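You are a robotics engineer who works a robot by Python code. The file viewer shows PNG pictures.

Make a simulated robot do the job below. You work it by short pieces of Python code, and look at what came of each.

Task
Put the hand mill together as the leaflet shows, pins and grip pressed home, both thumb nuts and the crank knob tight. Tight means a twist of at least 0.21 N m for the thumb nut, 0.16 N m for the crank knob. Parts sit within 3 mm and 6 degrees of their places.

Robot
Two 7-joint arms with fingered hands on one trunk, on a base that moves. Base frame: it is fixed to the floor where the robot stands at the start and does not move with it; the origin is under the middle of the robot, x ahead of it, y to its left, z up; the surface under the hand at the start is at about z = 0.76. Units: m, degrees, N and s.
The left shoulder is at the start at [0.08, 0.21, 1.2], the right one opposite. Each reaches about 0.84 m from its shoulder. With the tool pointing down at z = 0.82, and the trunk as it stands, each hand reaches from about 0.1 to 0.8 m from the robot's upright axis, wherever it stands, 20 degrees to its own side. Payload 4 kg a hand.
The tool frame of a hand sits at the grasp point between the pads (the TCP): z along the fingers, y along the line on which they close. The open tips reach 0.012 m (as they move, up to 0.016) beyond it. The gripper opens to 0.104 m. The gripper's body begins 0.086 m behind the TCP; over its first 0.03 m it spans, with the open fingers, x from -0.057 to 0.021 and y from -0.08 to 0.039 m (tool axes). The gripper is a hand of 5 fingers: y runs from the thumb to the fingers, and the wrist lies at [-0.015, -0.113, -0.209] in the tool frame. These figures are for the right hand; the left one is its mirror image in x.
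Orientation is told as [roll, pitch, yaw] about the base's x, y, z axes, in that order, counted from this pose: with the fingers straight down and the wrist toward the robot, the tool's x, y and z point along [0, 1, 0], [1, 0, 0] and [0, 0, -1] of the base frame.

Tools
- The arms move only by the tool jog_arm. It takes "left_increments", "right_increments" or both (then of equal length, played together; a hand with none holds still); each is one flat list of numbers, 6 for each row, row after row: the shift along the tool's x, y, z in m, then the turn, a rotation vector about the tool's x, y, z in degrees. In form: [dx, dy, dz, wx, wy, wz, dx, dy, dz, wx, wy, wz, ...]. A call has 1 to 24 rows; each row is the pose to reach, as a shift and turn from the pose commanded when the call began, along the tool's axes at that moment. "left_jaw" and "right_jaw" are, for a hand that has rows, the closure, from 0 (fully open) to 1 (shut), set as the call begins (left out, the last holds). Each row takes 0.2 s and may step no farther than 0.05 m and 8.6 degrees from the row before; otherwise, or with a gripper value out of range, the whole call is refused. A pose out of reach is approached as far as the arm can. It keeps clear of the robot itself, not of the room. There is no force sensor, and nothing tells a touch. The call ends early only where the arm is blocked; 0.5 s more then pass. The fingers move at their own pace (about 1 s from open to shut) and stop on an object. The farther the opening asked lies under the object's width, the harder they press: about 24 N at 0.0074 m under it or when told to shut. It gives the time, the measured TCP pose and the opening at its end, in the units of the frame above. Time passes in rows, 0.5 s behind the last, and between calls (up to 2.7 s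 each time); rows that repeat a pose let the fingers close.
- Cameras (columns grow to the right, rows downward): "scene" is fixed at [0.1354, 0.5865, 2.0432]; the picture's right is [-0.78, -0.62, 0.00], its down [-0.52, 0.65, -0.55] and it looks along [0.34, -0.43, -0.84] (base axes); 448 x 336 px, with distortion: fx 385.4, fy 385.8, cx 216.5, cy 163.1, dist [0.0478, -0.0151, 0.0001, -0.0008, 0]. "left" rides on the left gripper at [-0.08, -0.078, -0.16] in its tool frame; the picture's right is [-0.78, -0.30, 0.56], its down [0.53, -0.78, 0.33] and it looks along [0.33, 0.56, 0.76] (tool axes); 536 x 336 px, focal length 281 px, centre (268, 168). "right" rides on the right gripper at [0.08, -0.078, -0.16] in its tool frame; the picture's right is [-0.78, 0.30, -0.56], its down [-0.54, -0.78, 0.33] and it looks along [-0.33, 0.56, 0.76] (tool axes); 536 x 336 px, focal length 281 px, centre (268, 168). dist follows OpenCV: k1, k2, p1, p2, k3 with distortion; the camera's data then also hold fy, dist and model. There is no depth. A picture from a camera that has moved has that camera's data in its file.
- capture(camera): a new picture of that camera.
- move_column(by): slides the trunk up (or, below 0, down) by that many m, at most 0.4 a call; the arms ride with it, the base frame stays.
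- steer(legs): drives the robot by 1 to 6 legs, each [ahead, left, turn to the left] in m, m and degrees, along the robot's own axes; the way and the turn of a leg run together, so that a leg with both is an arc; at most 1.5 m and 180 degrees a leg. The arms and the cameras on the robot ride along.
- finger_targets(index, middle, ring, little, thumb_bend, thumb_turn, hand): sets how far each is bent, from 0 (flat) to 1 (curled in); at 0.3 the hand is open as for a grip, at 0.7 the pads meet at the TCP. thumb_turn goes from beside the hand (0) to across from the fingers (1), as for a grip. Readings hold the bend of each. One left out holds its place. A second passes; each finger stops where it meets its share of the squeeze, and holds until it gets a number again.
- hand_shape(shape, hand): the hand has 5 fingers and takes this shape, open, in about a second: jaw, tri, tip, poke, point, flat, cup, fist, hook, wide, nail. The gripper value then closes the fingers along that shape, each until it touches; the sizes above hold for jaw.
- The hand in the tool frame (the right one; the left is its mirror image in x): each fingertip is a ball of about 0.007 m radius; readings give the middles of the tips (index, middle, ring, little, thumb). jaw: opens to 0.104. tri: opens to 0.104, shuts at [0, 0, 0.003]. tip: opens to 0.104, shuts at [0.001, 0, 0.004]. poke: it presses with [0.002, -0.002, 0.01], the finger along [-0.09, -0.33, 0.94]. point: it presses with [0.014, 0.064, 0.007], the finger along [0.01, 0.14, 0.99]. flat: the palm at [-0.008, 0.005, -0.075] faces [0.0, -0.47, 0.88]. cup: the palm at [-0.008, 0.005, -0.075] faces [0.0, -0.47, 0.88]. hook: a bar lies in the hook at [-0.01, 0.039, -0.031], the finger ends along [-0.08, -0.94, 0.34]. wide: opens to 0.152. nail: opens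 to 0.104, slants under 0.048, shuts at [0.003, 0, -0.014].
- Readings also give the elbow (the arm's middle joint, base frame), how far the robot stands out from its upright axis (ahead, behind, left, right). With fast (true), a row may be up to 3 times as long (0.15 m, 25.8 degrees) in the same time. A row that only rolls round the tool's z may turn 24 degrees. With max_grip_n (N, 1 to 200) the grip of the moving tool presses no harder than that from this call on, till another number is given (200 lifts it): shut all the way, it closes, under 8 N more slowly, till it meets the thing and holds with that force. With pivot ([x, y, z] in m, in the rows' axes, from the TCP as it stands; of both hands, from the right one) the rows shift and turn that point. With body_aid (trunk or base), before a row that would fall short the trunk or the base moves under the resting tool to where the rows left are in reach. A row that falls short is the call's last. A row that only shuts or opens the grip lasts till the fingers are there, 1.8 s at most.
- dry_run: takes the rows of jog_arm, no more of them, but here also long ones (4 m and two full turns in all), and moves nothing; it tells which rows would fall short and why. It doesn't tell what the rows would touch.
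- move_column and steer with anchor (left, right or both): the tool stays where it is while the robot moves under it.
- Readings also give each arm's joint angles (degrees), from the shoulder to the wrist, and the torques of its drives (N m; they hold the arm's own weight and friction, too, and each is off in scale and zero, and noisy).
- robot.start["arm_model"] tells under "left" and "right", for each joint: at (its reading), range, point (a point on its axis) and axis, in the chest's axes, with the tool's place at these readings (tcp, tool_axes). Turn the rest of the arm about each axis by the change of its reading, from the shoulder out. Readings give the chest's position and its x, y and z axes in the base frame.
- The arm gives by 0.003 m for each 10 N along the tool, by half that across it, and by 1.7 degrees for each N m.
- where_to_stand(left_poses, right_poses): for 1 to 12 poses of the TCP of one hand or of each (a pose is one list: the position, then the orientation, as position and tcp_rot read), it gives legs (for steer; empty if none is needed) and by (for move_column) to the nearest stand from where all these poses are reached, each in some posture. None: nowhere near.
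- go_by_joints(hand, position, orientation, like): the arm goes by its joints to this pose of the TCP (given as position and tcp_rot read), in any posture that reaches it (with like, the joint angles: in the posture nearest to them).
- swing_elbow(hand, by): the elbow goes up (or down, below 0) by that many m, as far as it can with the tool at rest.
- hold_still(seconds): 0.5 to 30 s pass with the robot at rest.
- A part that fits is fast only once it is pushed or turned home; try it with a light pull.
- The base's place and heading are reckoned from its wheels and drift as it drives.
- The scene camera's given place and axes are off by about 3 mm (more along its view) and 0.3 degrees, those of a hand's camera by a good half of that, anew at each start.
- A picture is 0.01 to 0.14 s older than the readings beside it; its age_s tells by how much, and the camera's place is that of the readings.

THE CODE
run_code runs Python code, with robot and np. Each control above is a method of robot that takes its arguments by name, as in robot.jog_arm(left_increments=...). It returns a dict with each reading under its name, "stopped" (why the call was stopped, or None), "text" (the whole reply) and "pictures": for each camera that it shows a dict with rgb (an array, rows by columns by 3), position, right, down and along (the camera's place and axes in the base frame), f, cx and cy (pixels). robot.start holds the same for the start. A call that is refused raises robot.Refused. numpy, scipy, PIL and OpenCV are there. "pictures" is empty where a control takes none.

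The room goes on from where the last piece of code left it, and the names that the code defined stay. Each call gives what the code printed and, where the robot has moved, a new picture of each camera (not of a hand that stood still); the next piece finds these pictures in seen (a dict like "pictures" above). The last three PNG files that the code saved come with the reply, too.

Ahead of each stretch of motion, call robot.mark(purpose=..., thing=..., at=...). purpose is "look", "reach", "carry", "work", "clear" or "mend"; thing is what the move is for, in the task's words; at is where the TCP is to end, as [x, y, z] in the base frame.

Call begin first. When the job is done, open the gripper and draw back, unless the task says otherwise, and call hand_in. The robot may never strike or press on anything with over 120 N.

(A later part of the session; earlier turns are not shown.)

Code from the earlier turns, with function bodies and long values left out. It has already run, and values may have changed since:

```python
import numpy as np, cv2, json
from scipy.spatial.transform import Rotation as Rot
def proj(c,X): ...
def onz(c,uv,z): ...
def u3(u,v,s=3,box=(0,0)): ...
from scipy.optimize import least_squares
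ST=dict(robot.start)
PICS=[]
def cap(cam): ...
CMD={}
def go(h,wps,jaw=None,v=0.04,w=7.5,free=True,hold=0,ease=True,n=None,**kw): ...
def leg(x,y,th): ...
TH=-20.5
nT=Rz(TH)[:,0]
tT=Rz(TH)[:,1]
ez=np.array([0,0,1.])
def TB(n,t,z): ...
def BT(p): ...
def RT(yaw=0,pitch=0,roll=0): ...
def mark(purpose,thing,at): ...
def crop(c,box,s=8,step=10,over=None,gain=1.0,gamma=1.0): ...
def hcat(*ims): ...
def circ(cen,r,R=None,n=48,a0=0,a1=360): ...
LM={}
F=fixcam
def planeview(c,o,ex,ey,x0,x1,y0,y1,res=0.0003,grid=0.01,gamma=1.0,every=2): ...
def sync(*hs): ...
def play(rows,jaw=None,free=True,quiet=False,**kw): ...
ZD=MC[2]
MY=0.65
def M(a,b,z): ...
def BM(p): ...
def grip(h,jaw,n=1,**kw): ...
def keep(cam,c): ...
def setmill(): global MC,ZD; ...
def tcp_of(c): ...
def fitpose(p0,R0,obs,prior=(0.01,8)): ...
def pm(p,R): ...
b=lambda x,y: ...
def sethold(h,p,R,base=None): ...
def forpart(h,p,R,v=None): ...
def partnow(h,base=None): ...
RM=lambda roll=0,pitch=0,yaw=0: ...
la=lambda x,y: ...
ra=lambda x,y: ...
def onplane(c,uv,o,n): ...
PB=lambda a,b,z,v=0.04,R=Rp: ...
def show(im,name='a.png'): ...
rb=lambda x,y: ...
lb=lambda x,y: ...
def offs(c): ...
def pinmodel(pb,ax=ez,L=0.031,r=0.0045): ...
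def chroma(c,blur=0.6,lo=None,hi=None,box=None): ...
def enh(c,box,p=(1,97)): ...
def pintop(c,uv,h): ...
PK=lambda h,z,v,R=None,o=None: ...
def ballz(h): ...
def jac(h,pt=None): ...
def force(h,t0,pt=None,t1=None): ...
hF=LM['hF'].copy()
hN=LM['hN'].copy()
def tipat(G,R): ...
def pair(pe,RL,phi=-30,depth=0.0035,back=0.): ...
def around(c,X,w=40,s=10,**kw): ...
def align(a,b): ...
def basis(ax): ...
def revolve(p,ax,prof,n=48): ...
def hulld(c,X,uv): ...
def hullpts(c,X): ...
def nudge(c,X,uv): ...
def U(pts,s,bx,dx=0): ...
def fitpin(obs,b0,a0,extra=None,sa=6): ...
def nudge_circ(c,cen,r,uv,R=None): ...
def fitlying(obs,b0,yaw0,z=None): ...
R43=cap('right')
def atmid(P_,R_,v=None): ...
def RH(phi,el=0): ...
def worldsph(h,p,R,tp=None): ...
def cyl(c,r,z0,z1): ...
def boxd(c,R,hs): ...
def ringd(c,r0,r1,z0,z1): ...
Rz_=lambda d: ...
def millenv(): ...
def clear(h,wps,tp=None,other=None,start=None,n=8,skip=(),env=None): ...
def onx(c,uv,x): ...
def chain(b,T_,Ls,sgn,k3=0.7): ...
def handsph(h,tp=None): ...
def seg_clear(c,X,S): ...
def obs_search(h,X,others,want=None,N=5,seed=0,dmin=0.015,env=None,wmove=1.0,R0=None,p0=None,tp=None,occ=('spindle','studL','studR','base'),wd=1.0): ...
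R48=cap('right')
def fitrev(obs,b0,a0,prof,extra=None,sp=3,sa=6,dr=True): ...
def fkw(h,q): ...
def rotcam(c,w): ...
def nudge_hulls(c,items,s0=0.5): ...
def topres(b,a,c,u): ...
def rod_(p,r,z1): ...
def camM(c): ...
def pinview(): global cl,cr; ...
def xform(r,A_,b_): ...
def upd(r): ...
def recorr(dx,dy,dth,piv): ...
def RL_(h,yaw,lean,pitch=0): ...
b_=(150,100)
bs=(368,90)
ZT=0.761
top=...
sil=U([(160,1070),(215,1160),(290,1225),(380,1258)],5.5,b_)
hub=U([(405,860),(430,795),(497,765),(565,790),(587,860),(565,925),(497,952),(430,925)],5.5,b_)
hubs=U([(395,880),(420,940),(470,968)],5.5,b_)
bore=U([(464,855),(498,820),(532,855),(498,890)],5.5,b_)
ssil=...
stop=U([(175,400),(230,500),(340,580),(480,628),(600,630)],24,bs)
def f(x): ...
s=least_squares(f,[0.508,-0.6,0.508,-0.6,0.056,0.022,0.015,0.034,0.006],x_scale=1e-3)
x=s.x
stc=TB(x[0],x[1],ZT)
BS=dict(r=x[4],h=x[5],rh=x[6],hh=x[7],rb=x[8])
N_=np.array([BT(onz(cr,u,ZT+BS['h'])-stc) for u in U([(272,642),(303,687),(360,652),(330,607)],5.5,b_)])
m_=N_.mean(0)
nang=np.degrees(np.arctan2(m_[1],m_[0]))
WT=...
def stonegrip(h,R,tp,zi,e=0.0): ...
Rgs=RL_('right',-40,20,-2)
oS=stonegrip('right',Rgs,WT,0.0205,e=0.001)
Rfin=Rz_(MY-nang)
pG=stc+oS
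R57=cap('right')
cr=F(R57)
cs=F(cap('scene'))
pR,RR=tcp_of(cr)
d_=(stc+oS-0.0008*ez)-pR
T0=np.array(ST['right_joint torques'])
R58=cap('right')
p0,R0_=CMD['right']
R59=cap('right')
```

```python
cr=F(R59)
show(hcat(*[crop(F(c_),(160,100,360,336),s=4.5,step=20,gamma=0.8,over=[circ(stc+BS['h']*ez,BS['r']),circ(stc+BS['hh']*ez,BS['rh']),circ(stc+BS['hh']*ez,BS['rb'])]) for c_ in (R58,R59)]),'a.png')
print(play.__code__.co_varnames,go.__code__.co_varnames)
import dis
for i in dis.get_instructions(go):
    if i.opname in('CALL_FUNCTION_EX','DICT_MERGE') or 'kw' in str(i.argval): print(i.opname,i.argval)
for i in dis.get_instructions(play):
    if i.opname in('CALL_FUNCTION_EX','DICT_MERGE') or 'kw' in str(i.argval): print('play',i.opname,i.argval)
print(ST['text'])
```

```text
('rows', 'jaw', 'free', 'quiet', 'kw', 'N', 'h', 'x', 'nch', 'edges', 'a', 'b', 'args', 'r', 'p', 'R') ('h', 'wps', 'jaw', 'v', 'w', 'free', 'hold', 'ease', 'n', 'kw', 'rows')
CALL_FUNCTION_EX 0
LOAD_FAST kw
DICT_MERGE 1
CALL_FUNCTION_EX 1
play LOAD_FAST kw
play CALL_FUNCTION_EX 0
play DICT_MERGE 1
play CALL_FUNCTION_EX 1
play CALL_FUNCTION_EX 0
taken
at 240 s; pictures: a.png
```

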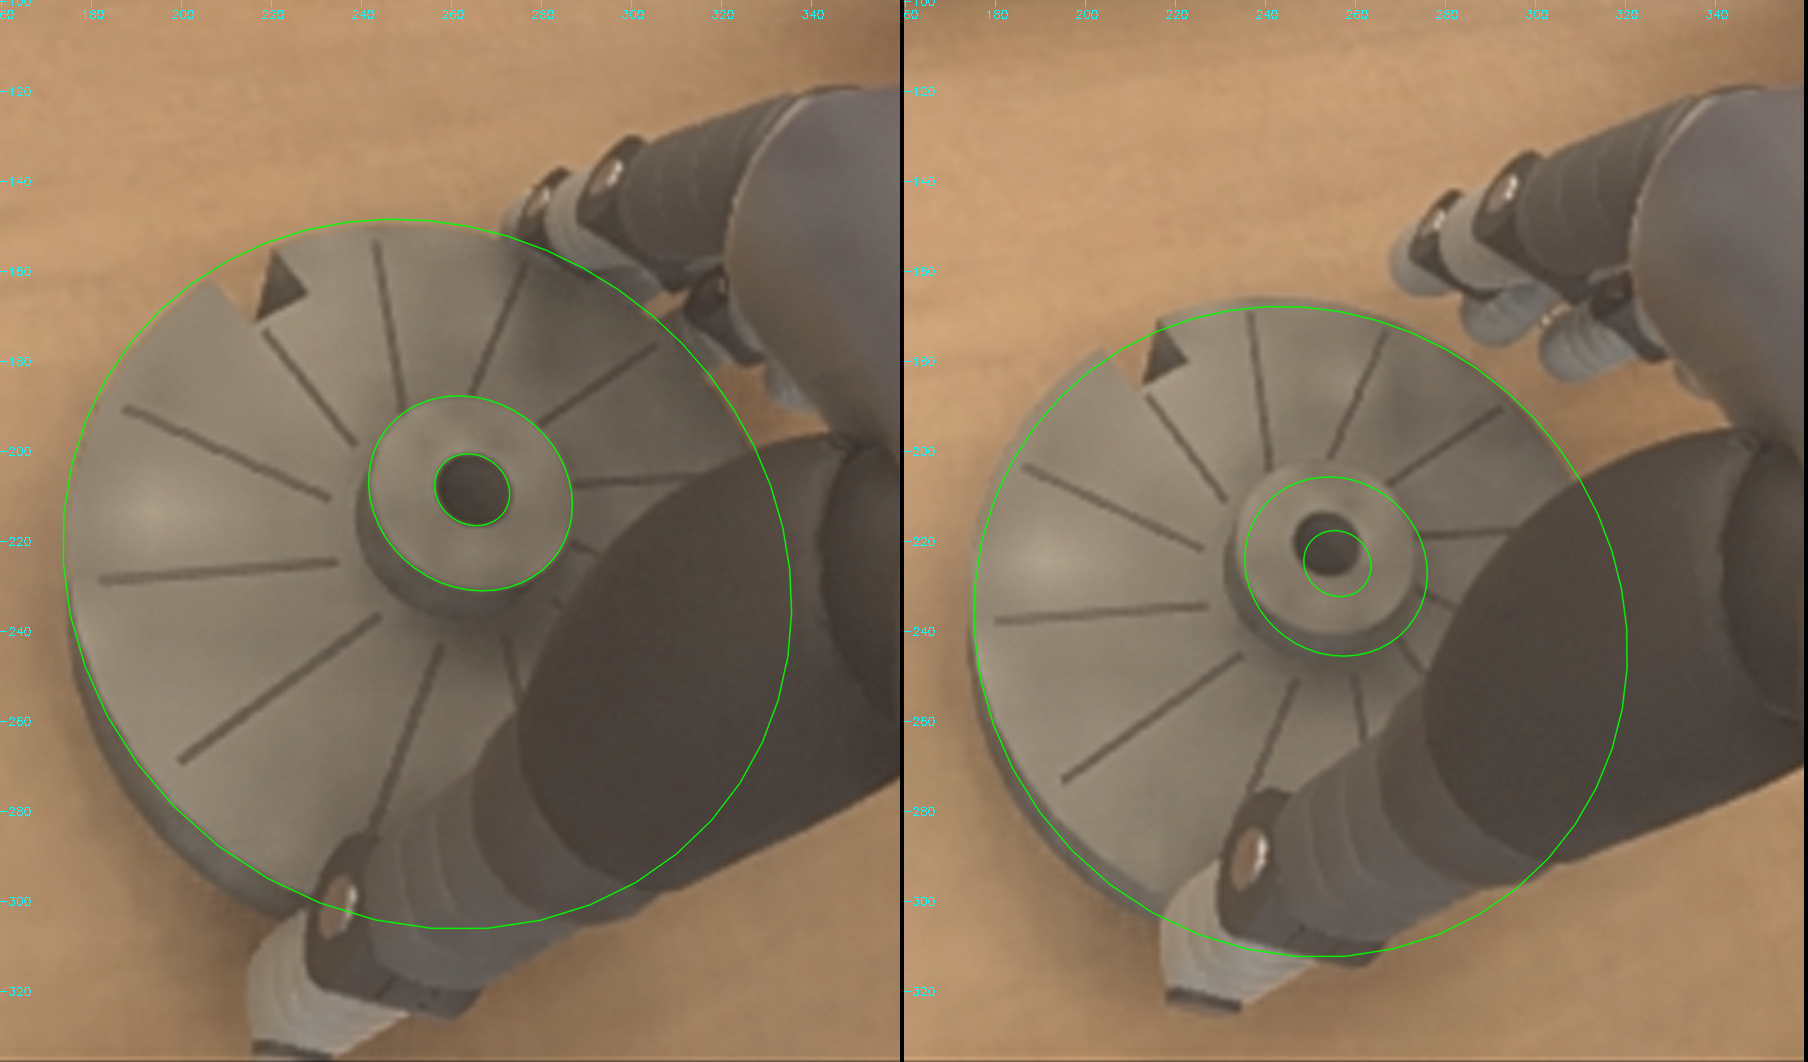

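```python
b_=(160,100)
def stonefit(c,bore,notch,s,b_,dx=0,z=ZT):
    c0=onz(c,u3(bore[0]-dx,bore[1],s,b_),z+BS['hh']);c0[2]=z
    N_=np.array([BT(onz(c,u,z+BS['h'])-c0) for u in U(notch,s,b_,dx)]);m_=N_.mean(0);return c0,np.degrees(np.arctan2(m_[1],m_[0]))
stc,nang=stonefit(F(R59),(1327,544),[(1103,347),(1143,387),(1190,360),(1159,318)],4.5,b_,904);print(BT(stc),nang)
Rgs=RL_('right',-40,20,-4)
oS=stonegrip('right',Rgs,WT,0.019,e=0.0)
pG=stc+oS;mark('mend','bed stone',pG)
grip('right',0.15,n=1,max_grip_n=200)
go('right',[(pG,Rgs,0.008)],v=0.008,free=False)
T0=np.array(ST['right_joint torques'])
grip('right',0.47,n=5,max_grip_n=200);print(force('right',T0))
R60=cap('right')
go('right',[(pG+0.007*ez,Rgs,0.003)],v=0.003,free=False)
print(ST['right_fingertips'],force('right',T0))
R61=cap('right')
show(hcat(*[crop(F(c_),(160,100,360,336),s=4.5,step=20,gamma=0.8,over=[circ(stc+BS['h']*ez,BS['r']),circ(stc+BS['hh']*ez,BS['rh']),circ(stc+BS['hh']*ez,BS['rb'])]) for c_ in (R60,R61)]),'a.png')
```

```text
[ 0.5104 -0.5968  0.761 ] 17.219284998275
tips (along lean, across, height): [[3, 61, 19], [-13, 61, 12], [-29, 60, 9], [-50, 56, 21], [0, -61, 9]]
right grip w 0.1276 bend [0.23, 0.23, 0.22, 0.14, 0.0, 1.0] err [-1.5 -0.8 -0.1] t 240.6
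[[ 0.0058  0.0715 -0.0052]
 [-0.0112  0.0719 -0.0046]
 [-0.0273  0.0722 -0.0071]
 [-0.0434  0.0694 -0.028 ]
 [ 0.     -0.0723 -0.005 ]]
right T [ 0.5099 -0.5991  0.7748] w 0.1276 err mm [-0.2 -0.1 -0.3] deg [0.1 0.2 0.2] t 242.3
right grip w 0.105 bend [0.28, 0.3, 0.35, 0.36, 0.33, 0.97] err [-2.6  0.2  1.7] t 244.2
[[ 0.006   0.0612  0.0009]
 [-0.0117  0.0595  0.0037]
 [-0.0285  0.0533  0.0001]
 [-0.0426  0.0527 -0.0171]
 [-0.0001 -0.0607  0.0011]]
(array([ 2.6, -0.1, -2.5]), array([-0. , -0.4,  0.7,  0.4,  0.1,  0. , -0.3]))
pic 145 right
right T [ 0.5103 -0.5998  0.7801] w 0.1043 err mm [ 0.2 -0.8 -2. ] deg [0.1 0.2 0.2] t 245.4
[[0.0062, 0.0617, 0.0019], [-0.0117, 0.0595, 0.0037], [-0.0279, 0.0535, 0.0007], [-0.0426, 0.0527, -0.0171], [-0.0008, -0.06, 0.0009]] (array([-2.3,  1.2,  8.4]), array([ 0.4, -0.7,  0.5,  0.1,  0.1,  0. , -0.2]))
pic 146 right
at 245 s; pictures: scene, right, a.png
```

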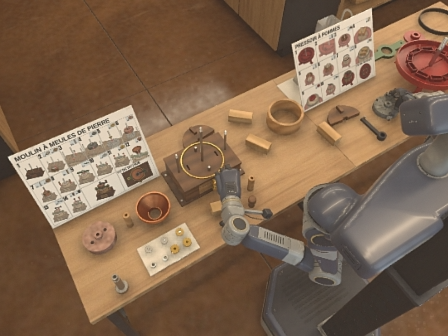

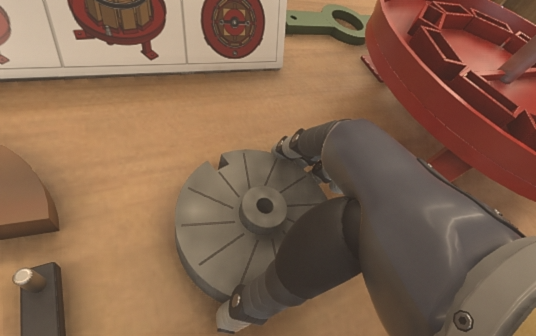

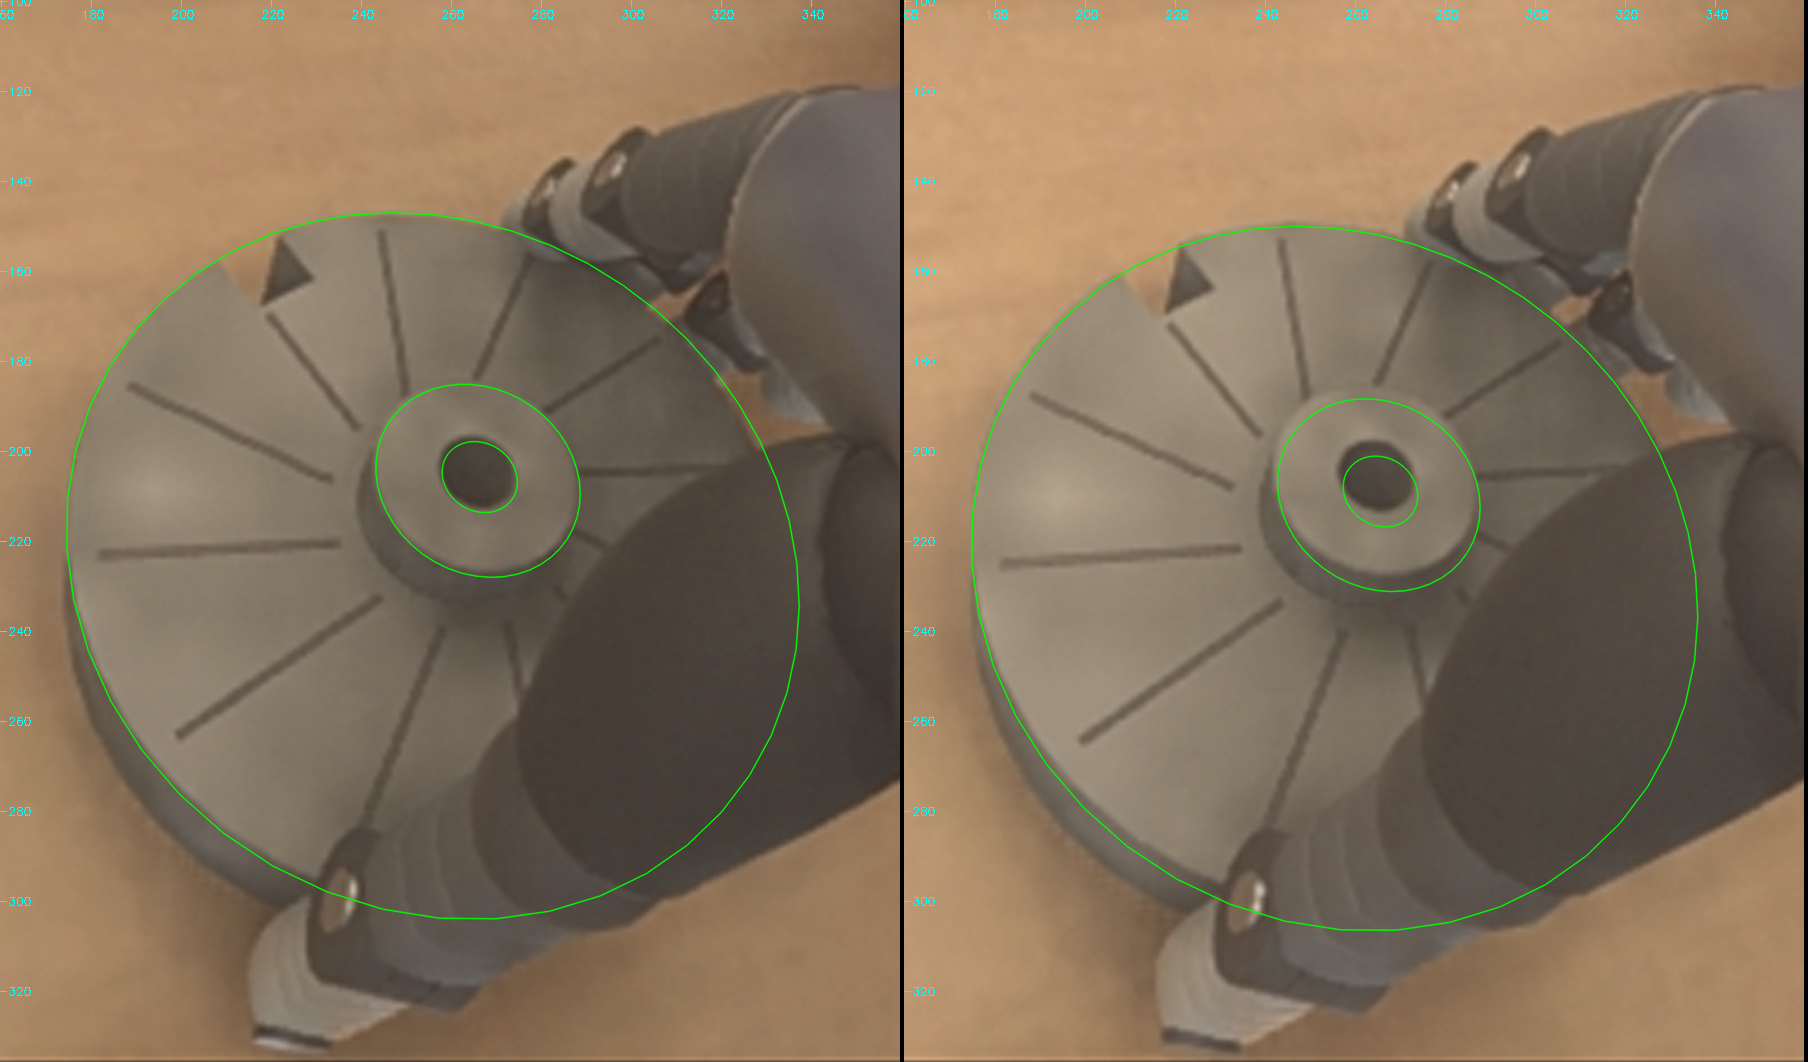

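```python
mark('carry','bed stone',M(0,0,1.07))
go('right',[(pG+0.024*ez,Rgs,0.005)],v=0.005,free=False)
print(ST['right_fingertips'],force('right',T0))
R62=cap('right')
def flow(c0,c1,pts,w=7):
    g0=cv2.cvtColor(c0['rgb'],cv2.COLOR_RGB2GRAY);g1=cv2.cvtColor(c1['rgb'],cv2.COLOR_RGB2GRAY)
    out=[]
    for u,v in pts:
        u,v=int(round(u)),int(round(v));T_=cv2.resize(g0[v-w:v+w+1,u-w:u+w+1].astype(np.float32),None,fx=5,fy=5,interpolation=cv2.INTER_CUBIC)
        I_=cv2.resize(g1[v-w-8:v+w+9,u-w-8:u+w+9].astype(np.float32),None,fx=5,fy=5,interpolation=cv2.INTER_CUBIC)
        m=cv2.matchTemplate(I_,T_,cv2.TM_CCOEFF_NORMED);j=np.unravel_index(m.argmax(),m.shape);out.append(((j[1]-40)/5,(j[0]-40)/5))
    return out
SP=[(265,205),(222,162),(188,186),(183,223),(200,262),(244,153),(304,176)]
print(flow(R60,R61,SP));print(flow(R60,R62,SP))
show(hcat(*[crop(F(c_),(160,100,360,336),s=4.5,step=20,gamma=0.8) for c_ in (R60,R62)]),'a.png')
```

```text
right T [ 0.5093 -0.5999  0.7977] w 0.1047 err mm [-0.7 -0.9 -1.4] deg [0.1 0.2 0.2] t 247.1
[[0.0067, 0.0617, 0.0021], [-0.0125, 0.0591, 0.0046], [-0.0279, 0.0535, 0.0007], [-0.0426, 0.0527, -0.0171], [-0.0008, -0.06, 0.0009]] (array([-2. ,  0.4,  8.5]), array([-0.1, -0.3,  0.5,  0.1,  0.2,  0. , -0.3]))
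pic 147 right
[(np.float64(-1.0), np.float64(0.8)), (np.float64(-0.4), np.float64(2.0)), (np.float64(-0.4), np.float64(2.2)), (np.float64(0.0), np.float64(2.0)), (np.float64(-0.2), np.float64(1.2)), (np.float64(-1.0), np.float64(1.8)), (np.float64(-0.6), np.float64(0.6))]
[(np.float64(-3.4), np.float64(0.4)), (np.float64(-1.6), np.float64(5.2)), (np.float64(-1.4), np.float64(6.0)), (np.float64(-0.6), np.float64(4.4)), (np.float64(-0.8), np.float64(2.4)), (np.float64(-2.8), np.float64(4.6)), (np.float64(-1.6), np.float64(0.6))]
at 247 s; pictures: scene, right, a.png
```

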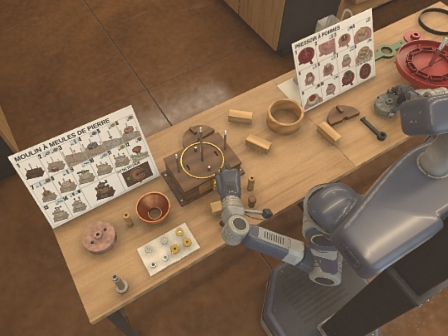

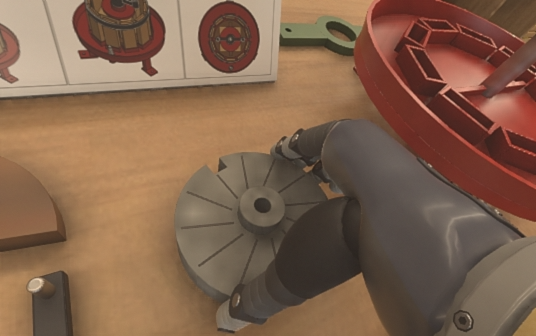

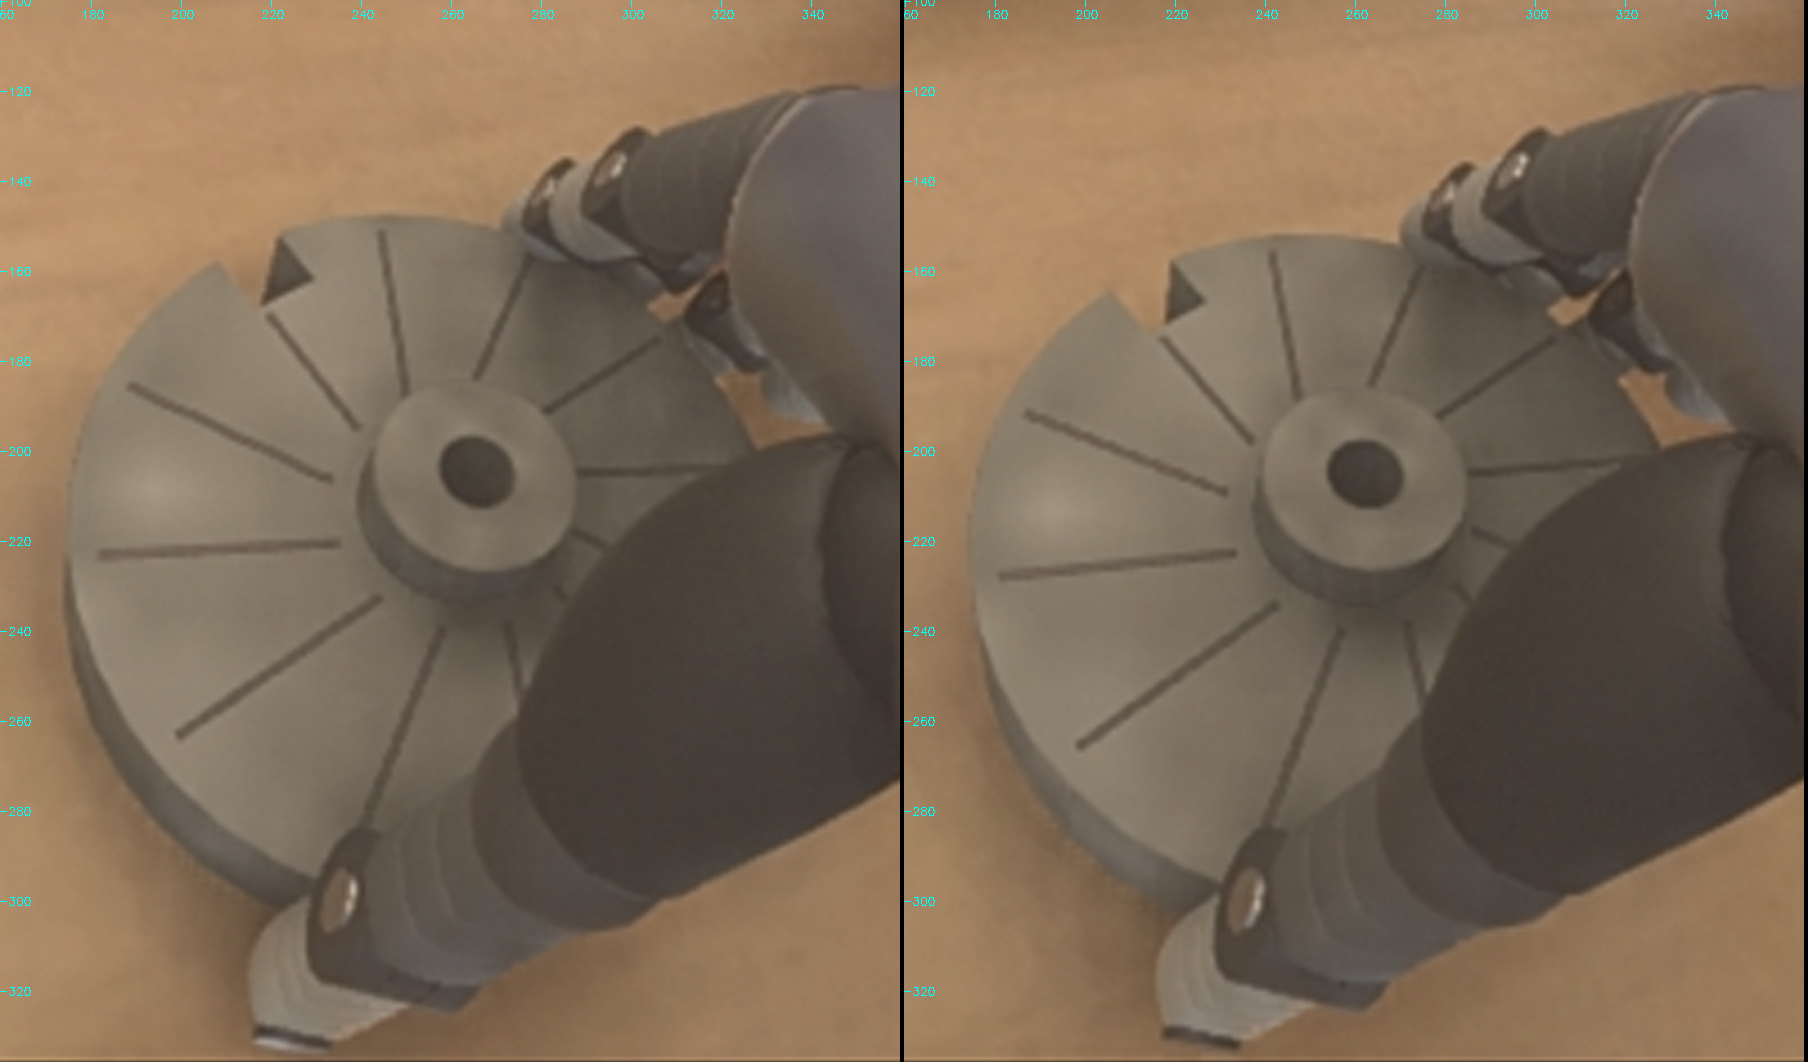

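```python
c60=F(R60);stc0,nang0=stonefit(c60,(477,471),[(217,262),(261,305),(315,280),(279,235)],4.5,(160,100));print(BT(stc0),nang0)
Rst0=Rz_(TH+nang0)
SP=[(265,204),(220,162),(189,186),(183,223),(200,262),(244,153),(303,176),(231,206),(233,220),(243,233),(258,240),(281,191),(290,204)]
SX=np.array([Rst0.T@(onz(c60,u,ZT+(BS['hh'] if i==0 else BS['h']))-stc0) for i,u in enumerate(np.round(SP))])
def stonepose(c1,ref=R60,SP=SP,SX=SX):
    uv=np.round(SP)+np.array(flow(ref,c1,SP,w=5));c=F(c1);pR,RR=tcp_of(c);p0_,R0__=tcp_of(F(ref))
    o=pR+RR@R0__.T@(stc0-p0_);Q_=RR@R0__.T@Rst0
    f=lambda x:(proj(c,o+x[:3]*1e-3+SX@(Rot.from_rotvec(np.radians(x[3:])).as_matrix()@Q_).T)-uv).ravel()
    s=least_squares(f,np.zeros(6),loss='soft_l1',f_scale=0.3);x=s.x;Q_=Rot.from_rotvec(np.radians(x[3:])).as_matrix()@Q_
    print('rms',np.sqrt((s.fun**2).mean()).round(2),'shift(tool)',(RR.T@x[:3]).round(1),'rot(tool)',(RR.T@x[3:]).round(1),'lean T',np.degrees(BT(Q_[:,2]))[:2].round(1),'z',round(o[2]+x[2]*1e-3,4))
    return o+x[:3]*1e-3,Q_
stonepose(R61);stonepose(R62)
upd(robot.hold_still(seconds=1.0));R63=cap('right');stonepose(R63);print(ST['t'])
```

```text
[ 0.5112 -0.5967  0.761 ] 17.82731526603266
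rms 0.19 shift(tool) [-0.9 -0.1  1.5] rot(tool) [ 0.  -0.9 -0.2] lean T [0.6 0.6] z 0.762
rms 1.23 shift(tool) [-2.3 -0.4  3.1] rot(tool) [ 1.8 -3.7 -0.8] lean T [3.5 1.9] z 0.7781
pic 148 right
rms 1.18 shift(tool) [-2.3 -0.7  3.2] rot(tool) [ 2.1 -3.9 -0.7] lean T [3.9 1.8] z 0.778
248.1
at 248 s; pictures: scene
```

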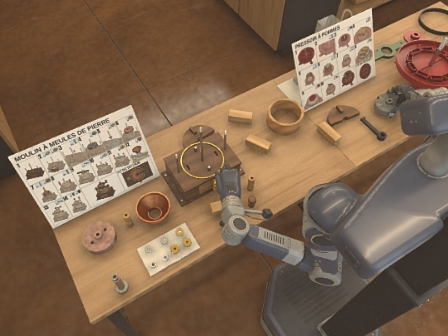

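```python
SP2=[(262,205),(219,167),(187,192),(182,227),(199,265),(241,157),(302,176),(230,209),(232,222),(242,234),(257,240),(279,192),(287,204)]
print(np.array(flow(R62,R63,SP2,w=6)).tolist())
print(np.array(flow(R60,R62,SP,w=5)).tolist())
def ecc(c0,c1,box):
    u0,v0,u1,v1=box;g=lambda c:cv2.GaussianBlur(cv2.cvtColor(c['rgb'],cv2.COLOR_RGB2GRAY).astype(np.float32),(0,0),0.8)
    m=np.zeros((336,536),np.uint8);cv2.fillPoly(m,[np.array([(180,215),(190,180),(215,175),(240,157),(285,165),(300,185),(285,215),(255,250),(235,275),(200,268),(183,240)])],1)
    W=np.eye(2,3,dtype=np.float32);cc,W=cv2.findTransformECC(g(c0),g(c1),W,cv2.MOTION_AFFINE,(3,200,1e-7),m,1)
    P_=np.array(SP2,float);print(cc,((P_@W[:,:2].T+W[:,2])-P_).round(2)[:7].tolist())
ecc(R62,R63,(0,0,0,0))
```

```text
[[-0.2, 0.0], [0.0, 0.2], [0.0, 0.2], [0.0, 0.2], [0.0, 0.2], [0.0, 0.2], [-0.2, 0.0], [-0.2, 0.2], [0.0, 0.2], [0.0, 0.2], [-0.2, 0.4], [-0.2, 0.2], [0.0, 0.0]]
[[-2.6, 1.0], [-1.0, 4.8], [-1.6, 6.0], [-0.8, 4.6], [-0.8, 2.4], [-2.8, 4.6], [-8.0, 4.0], [-1.8, 3.0], [-1.6, 2.4], [-1.4, 1.4], [-1.2, 0.2], [-2.6, 1.0], [-3.0, 0.0]]
0.998742163965729 [[-0.07, 0.01], [-0.3, 0.0], [-0.34, 0.13], [-0.27, 0.23], [-0.13, 0.29], [-0.25, -0.07], [-0.01, -0.15]]
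at 248 s; pictures: none, as the robot has not moved
```

```python
p0,R0_=CMD['right']
Rlev=align(BT(np.zeros(3))+np.array(np.radians(3.9)*nT+np.radians(1.8)*tT+ez),ez)
go('right',[(p0+0.06*ez+0.03*tT,Rlev@R0_)],v=0.02,w=2,free=False)
tg=TB(0.04,0.24,0);lg=leg(tg[0],tg[1],-20.3)
r=upd(robot.steer(legs=[lg]));print(r['stopped'],ST['robot x, y, heading'],ST['t']);sync()
R64=cap('right');L64=cap('left');cl=F(L64)
print(np.array(flow(R63,R64,SP2,w=6)).tolist()[:7],ST['right_fingertips'])
print({k:BM(LM[k]).round(4).tolist() for k in ('spT','stL','stR','scLN','scRN','scLF','sL','sR','dRN','dLF','dRF','knobT')})
def milledges(c):
    return [hullpts(c,revolve(M(0,0,ZD),ez,[(0.005,0),(0.005,0.191)]))]+[hullpts(c,revolve(M(0,s*0.098,ZD),ez,[(0.004,0),(0.004,0.11)])) for s in (1,-1)]+[circ(M(0,0,ZD+0.004),0.08)]+[hullpts(c,revolve(h_,ez,[(0.005,0),(0.005,0.0215)])) for h_ in (hN,hF)]
show(crop(cl,(310,10,536,270),s=6,step=20,gamma=0.8,over=milledges(cl)+[LM[k] for k in ('scLN','scRN','sL','sR','spT','stL','stR')]),'a.png')
```

```text
right T [ 0.5085 -0.5698  0.8607] w 0.0806 err mm [-1.5 -0.8  1.6] deg [-0.1  0.4 -0.1] t 249.6
None [np.float64(0.1186), np.float64(0.2105), np.float64(-20.0)] 251.9
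pic 149 right
pic 150 left
[[-8.0, -2.0], [2.8, -3.8], [8.0, -6.4], [-2.4, -1.2], [-6.8, -5.6], [-5.4, 4.4], [8.0, -6.0]] [[0.005, 0.0474, 0.004], [-0.0112, 0.0469, 0.0035], [-0.0281, 0.0487, -0.0005], [-0.0417, 0.0463, -0.014], [0.001, -0.048, 0.0028]]
{'spT': [-0.0004, -0.0003, 1.0451], 'stL': [-0.0003, 0.0978, 0.9636], 'stR': [-0.0005, -0.098, 0.9651], 'scLN': [-0.0654, 0.1288, 0.7698], 'scRN': [-0.0653, -0.1296, 0.7702], 'scLF': [0.0612, 0.13, 0.776], 'sL': [0.0003, 0.0594, 0.8535], 'sR': [0.0003, -0.0595, 0.8535], 'dRN': [-0.0822, -0.1199, 0.8527], 'dLF': [0.0819, 0.12, 0.8529], 'dRF': [0.0814, -0.1189, 0.8545], 'knobT': [-0.2325, 0.0446, 0.7837]}
at 252 s; pictures: scene, right, left, a.png
```

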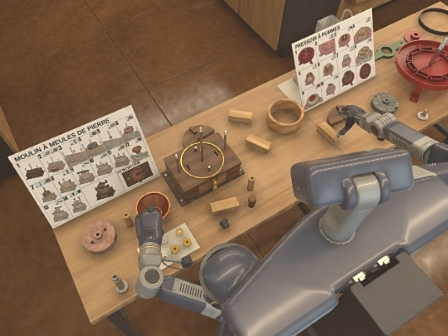

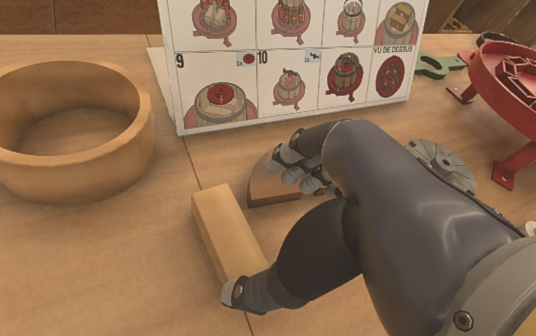

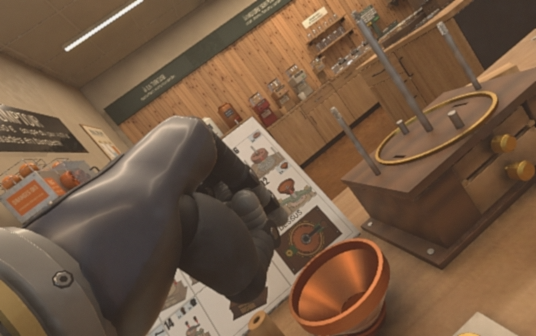

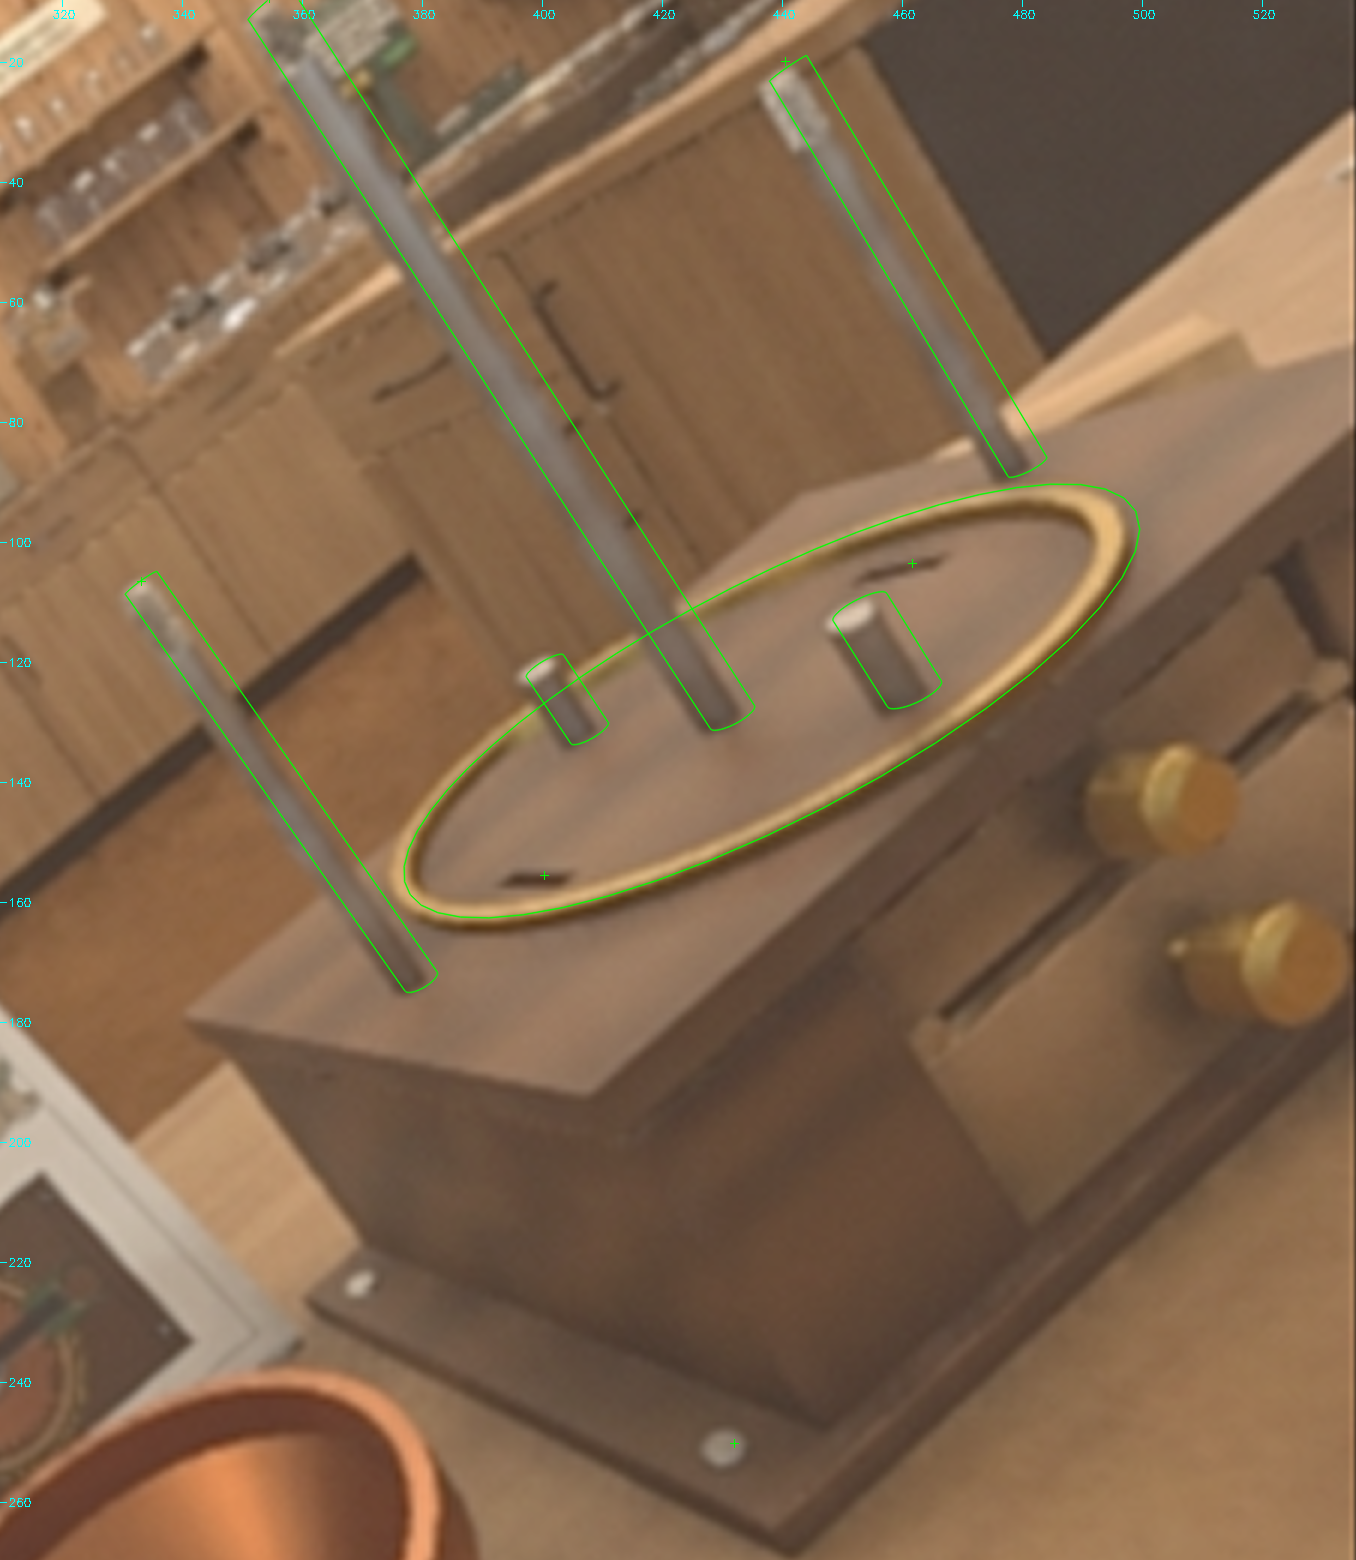

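```python
c=F(R60);pR,RR=tcp_of(c)
def onx(c,uv,x): 
    pR,RR=tcp_of(c);return (RR.T@(onplane(c,np.array(uv),pR+RR[:,0]*x,RR[:,0])-pR)*1000).round(1)
print('thumb IP',onx(c,(235.3,298.8),0.008),onx(c,(235.3,298.8),0.009),'nail',onx(c,(224,330),0.0),'idx DIP',onx(c,(280.2,142.8),0.013),'idx PIP',onx(c,(294.5,137.5),0.016))
print(R60['right_tips'])
c=F(R48);print('nail shape: thumb IP',onx(c,(247,276),0.009));c=F(R43);print('tri .59 thumb IP',onx(c,(247,258),0.008))
cs=F(cap('scene'));cr=F(R64)
show(hcat(crop(cs,(360,80,420,130),s=16,step=10),crop(cr,(390,120,500,212),s=8.7,step=10)),'a.png')
show(crop(F(R60),(200,270,290,336),s=12,step=10,gamma=0.7),'b.png')
print(BT(onz(cs,(384.5,101),0.797)))
```

```text
thumb IP [  8.  -55.  -15.6] [  9.  -55.3 -17.5] nail [  0.  -69.1   0.7] idx DIP [13.  57.2 -9.7] idx PIP [ 16.   45.9 -34.9]
[[ 0.006   0.0612  0.0009]
 [-0.0117  0.0595  0.0037]
 [-0.0285  0.0533  0.0001]
 [-0.0426  0.0527 -0.0171]
 [-0.0001 -0.0607  0.0011]]
nail shape: thumb IP [  9.  -43.5 -21.6]
tri .59 thumb IP [  8.  -32.2 -12.3]
pic 151 scene
[ 0.5287 -0.595   0.797 ]
at 252 s; pictures: a.png, b.png
```

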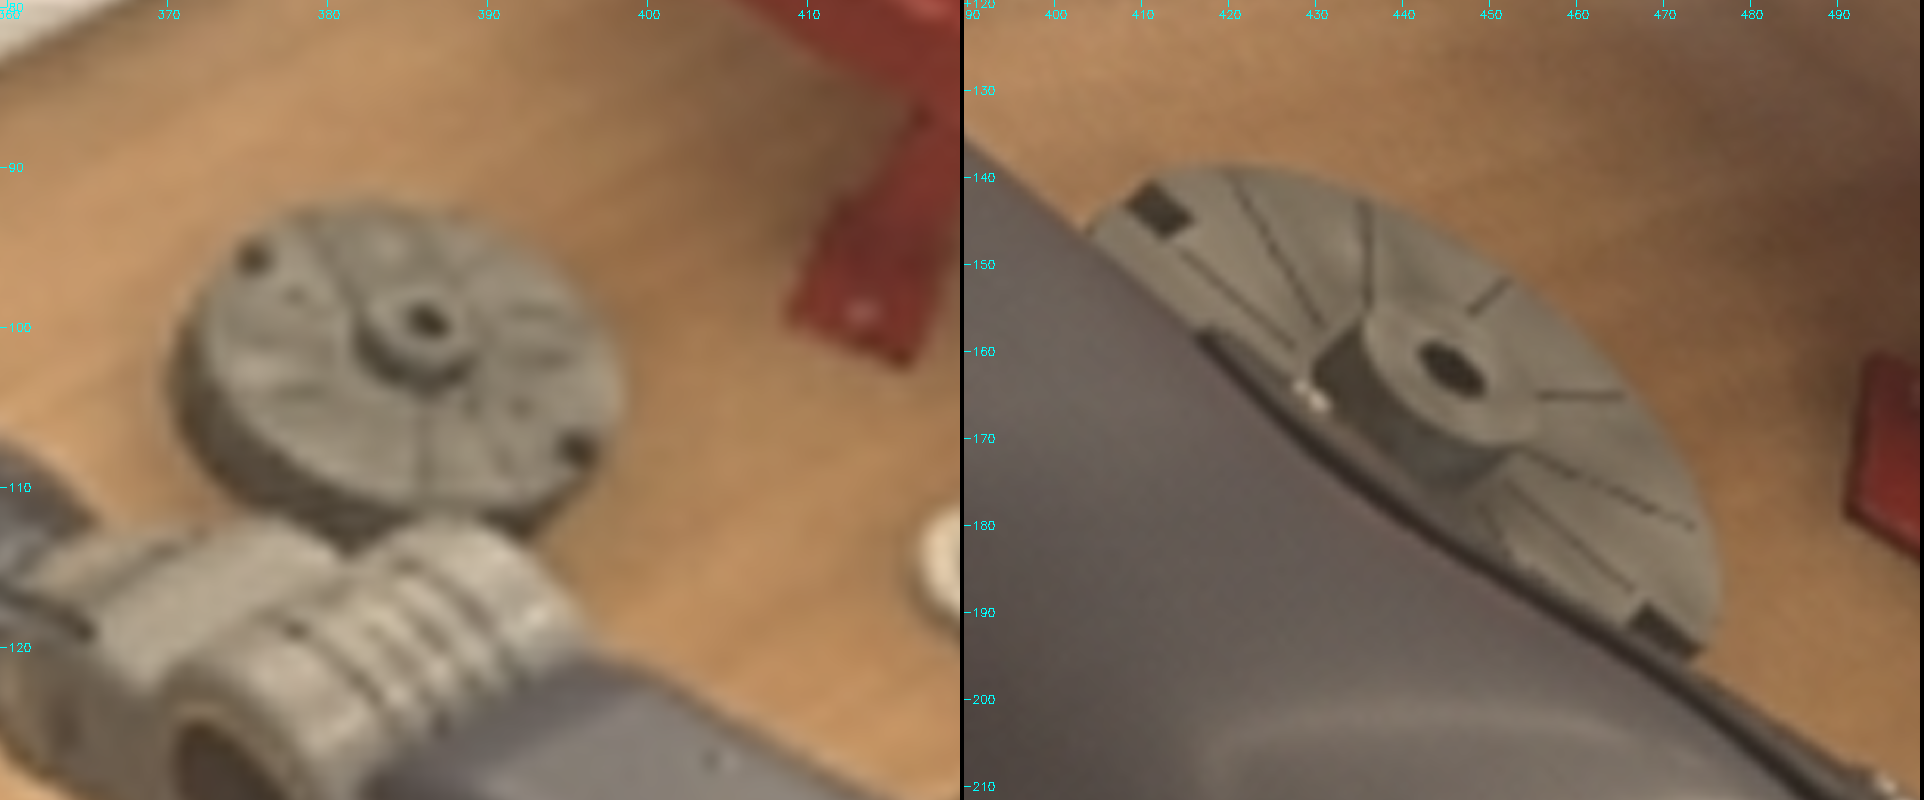

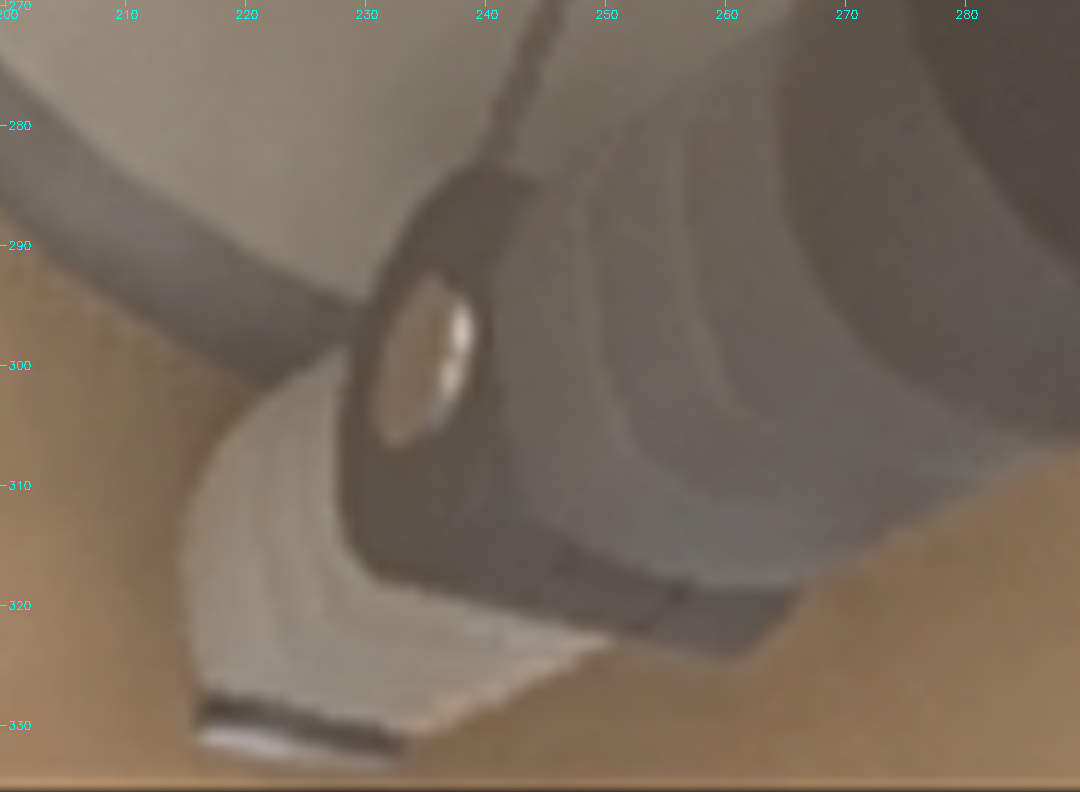

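```python
TIPH=[[0.0025,0.021,0.0045],[-0.009,-0.0035,-0.048],[-0.0255,-0.007,-0.0558],[-0.0363,-0.008,-0.061],[0.0005,-0.0215,0.003]]
def hubgrip(h,R,zb,tp=TIPH):
    tp=np.array(tp,float)
    if h=='left': tp=tp*[-1,1,1]
    m=(tp[0]+tp[4])/2;return zb*ez-R@m
for yaw in (-35,-45,-55):
    R_=RL_('right',yaw,22,-1.5);o=hubgrip('right',R_,BS['h']+0.0075)
    clear('right',[(M(0,0,ZD)+o,R_)],start=(M(0,0,1.05)+o,R_),tp=TIPH,n=40)
print([(R_@np.array(t_))[2].round(4) for t_ in TIPH])
cs=F(PICS[151]);stc,nang=onz(cs,u3(428,320,16,(360,80)),ZT+BS['hh']),None;stc[2]=ZT
a_=BT(onz(cs,u3(252,258,16,(360,80)),ZT+BS['h'])-onz(cs,u3(575,450,16,(360,80)),ZT+BS['h']));nang=np.degrees(np.arctan2(a_[1],a_[0]));print(BT(stc),nang)
Rgs=RL_('right',-48+nang,22,-1.5);oS=hubgrip('right',Rgs,BS['h']+0.0075)
mark('mend','bed stone',stc+oS)
tg=TB(0.04,0.0,0);r=upd(robot.steer(legs=[leg(tg[0],tg[1],-20.3)]));sync();print(r['stopped'],ST['robot x, y, heading'])
upd(robot.hand_shape(shape='tip',hand='right'))
go('right',[(stc+oS+0.045*ez,Rgs),(stc+oS+0.02*ez,Rgs,0.012)],jaw=0.55,v=0.025)
print(ST['right_fingertips'])
R65=cap('right');cr=F(R65)
show(crop(cr,(160,120,360,336),s=5,step=20,gamma=0.8,over=[circ(stc+BS['h']*ez,BS['r']),circ(stc+BS['hh']*ez,BS['rh']),circ(stc+BS['hh']*ez,BS['rb'])]),'a.png')
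```

```text
right {'spindle': (8, np.float64(0.2), 51), 'studR': (16, np.float64(0.95), 8), 'pinN': (20, np.float64(1.0), 50), 'pinF': (23, np.float64(1.0), 19), 'base': (23, np.float64(1.0), 51)}
right {'spindle': (8, np.float64(0.2), 51), 'base': (23, np.float64(1.0), 51), 'pinN': (24, np.float64(1.0), 50), 'pinF': (26, np.float64(1.0), 19), 'studR': (28, np.float64(0.95), 8)}
right {'spindle': (8, np.float64(0.32), 51), 'base': (23, np.float64(1.0), 51), 'pinN': (27, np.float64(1.0), 50), 'pinF': (29, np.float64(1.0), 19)}
[np.float64(-0.0027), np.float64(0.041), np.float64(0.042), np.float64(0.0427), np.float64(-0.0032)]
[ 0.5311 -0.6075  0.761 ] 14.49450240734625
None [np.float64(0.0376), np.float64(-0.0129), np.float64(-20.7)]
right T [ 0.5307 -0.6089  0.817 ] w 0.0472 err mm [0.9 1.  1.1] deg [ 0.1  0.  -0.3] t 257.4
[[0.0001, 0.0307, 0.0033], [-0.0091, -0.0041, -0.0472], [-0.0245, -0.0066, -0.0552], [-0.0359, -0.0082, -0.0616], [0.0, -0.0307, 0.0026]]
pic 152 right
at 257 s; pictures: scene, right, left, a.png
```

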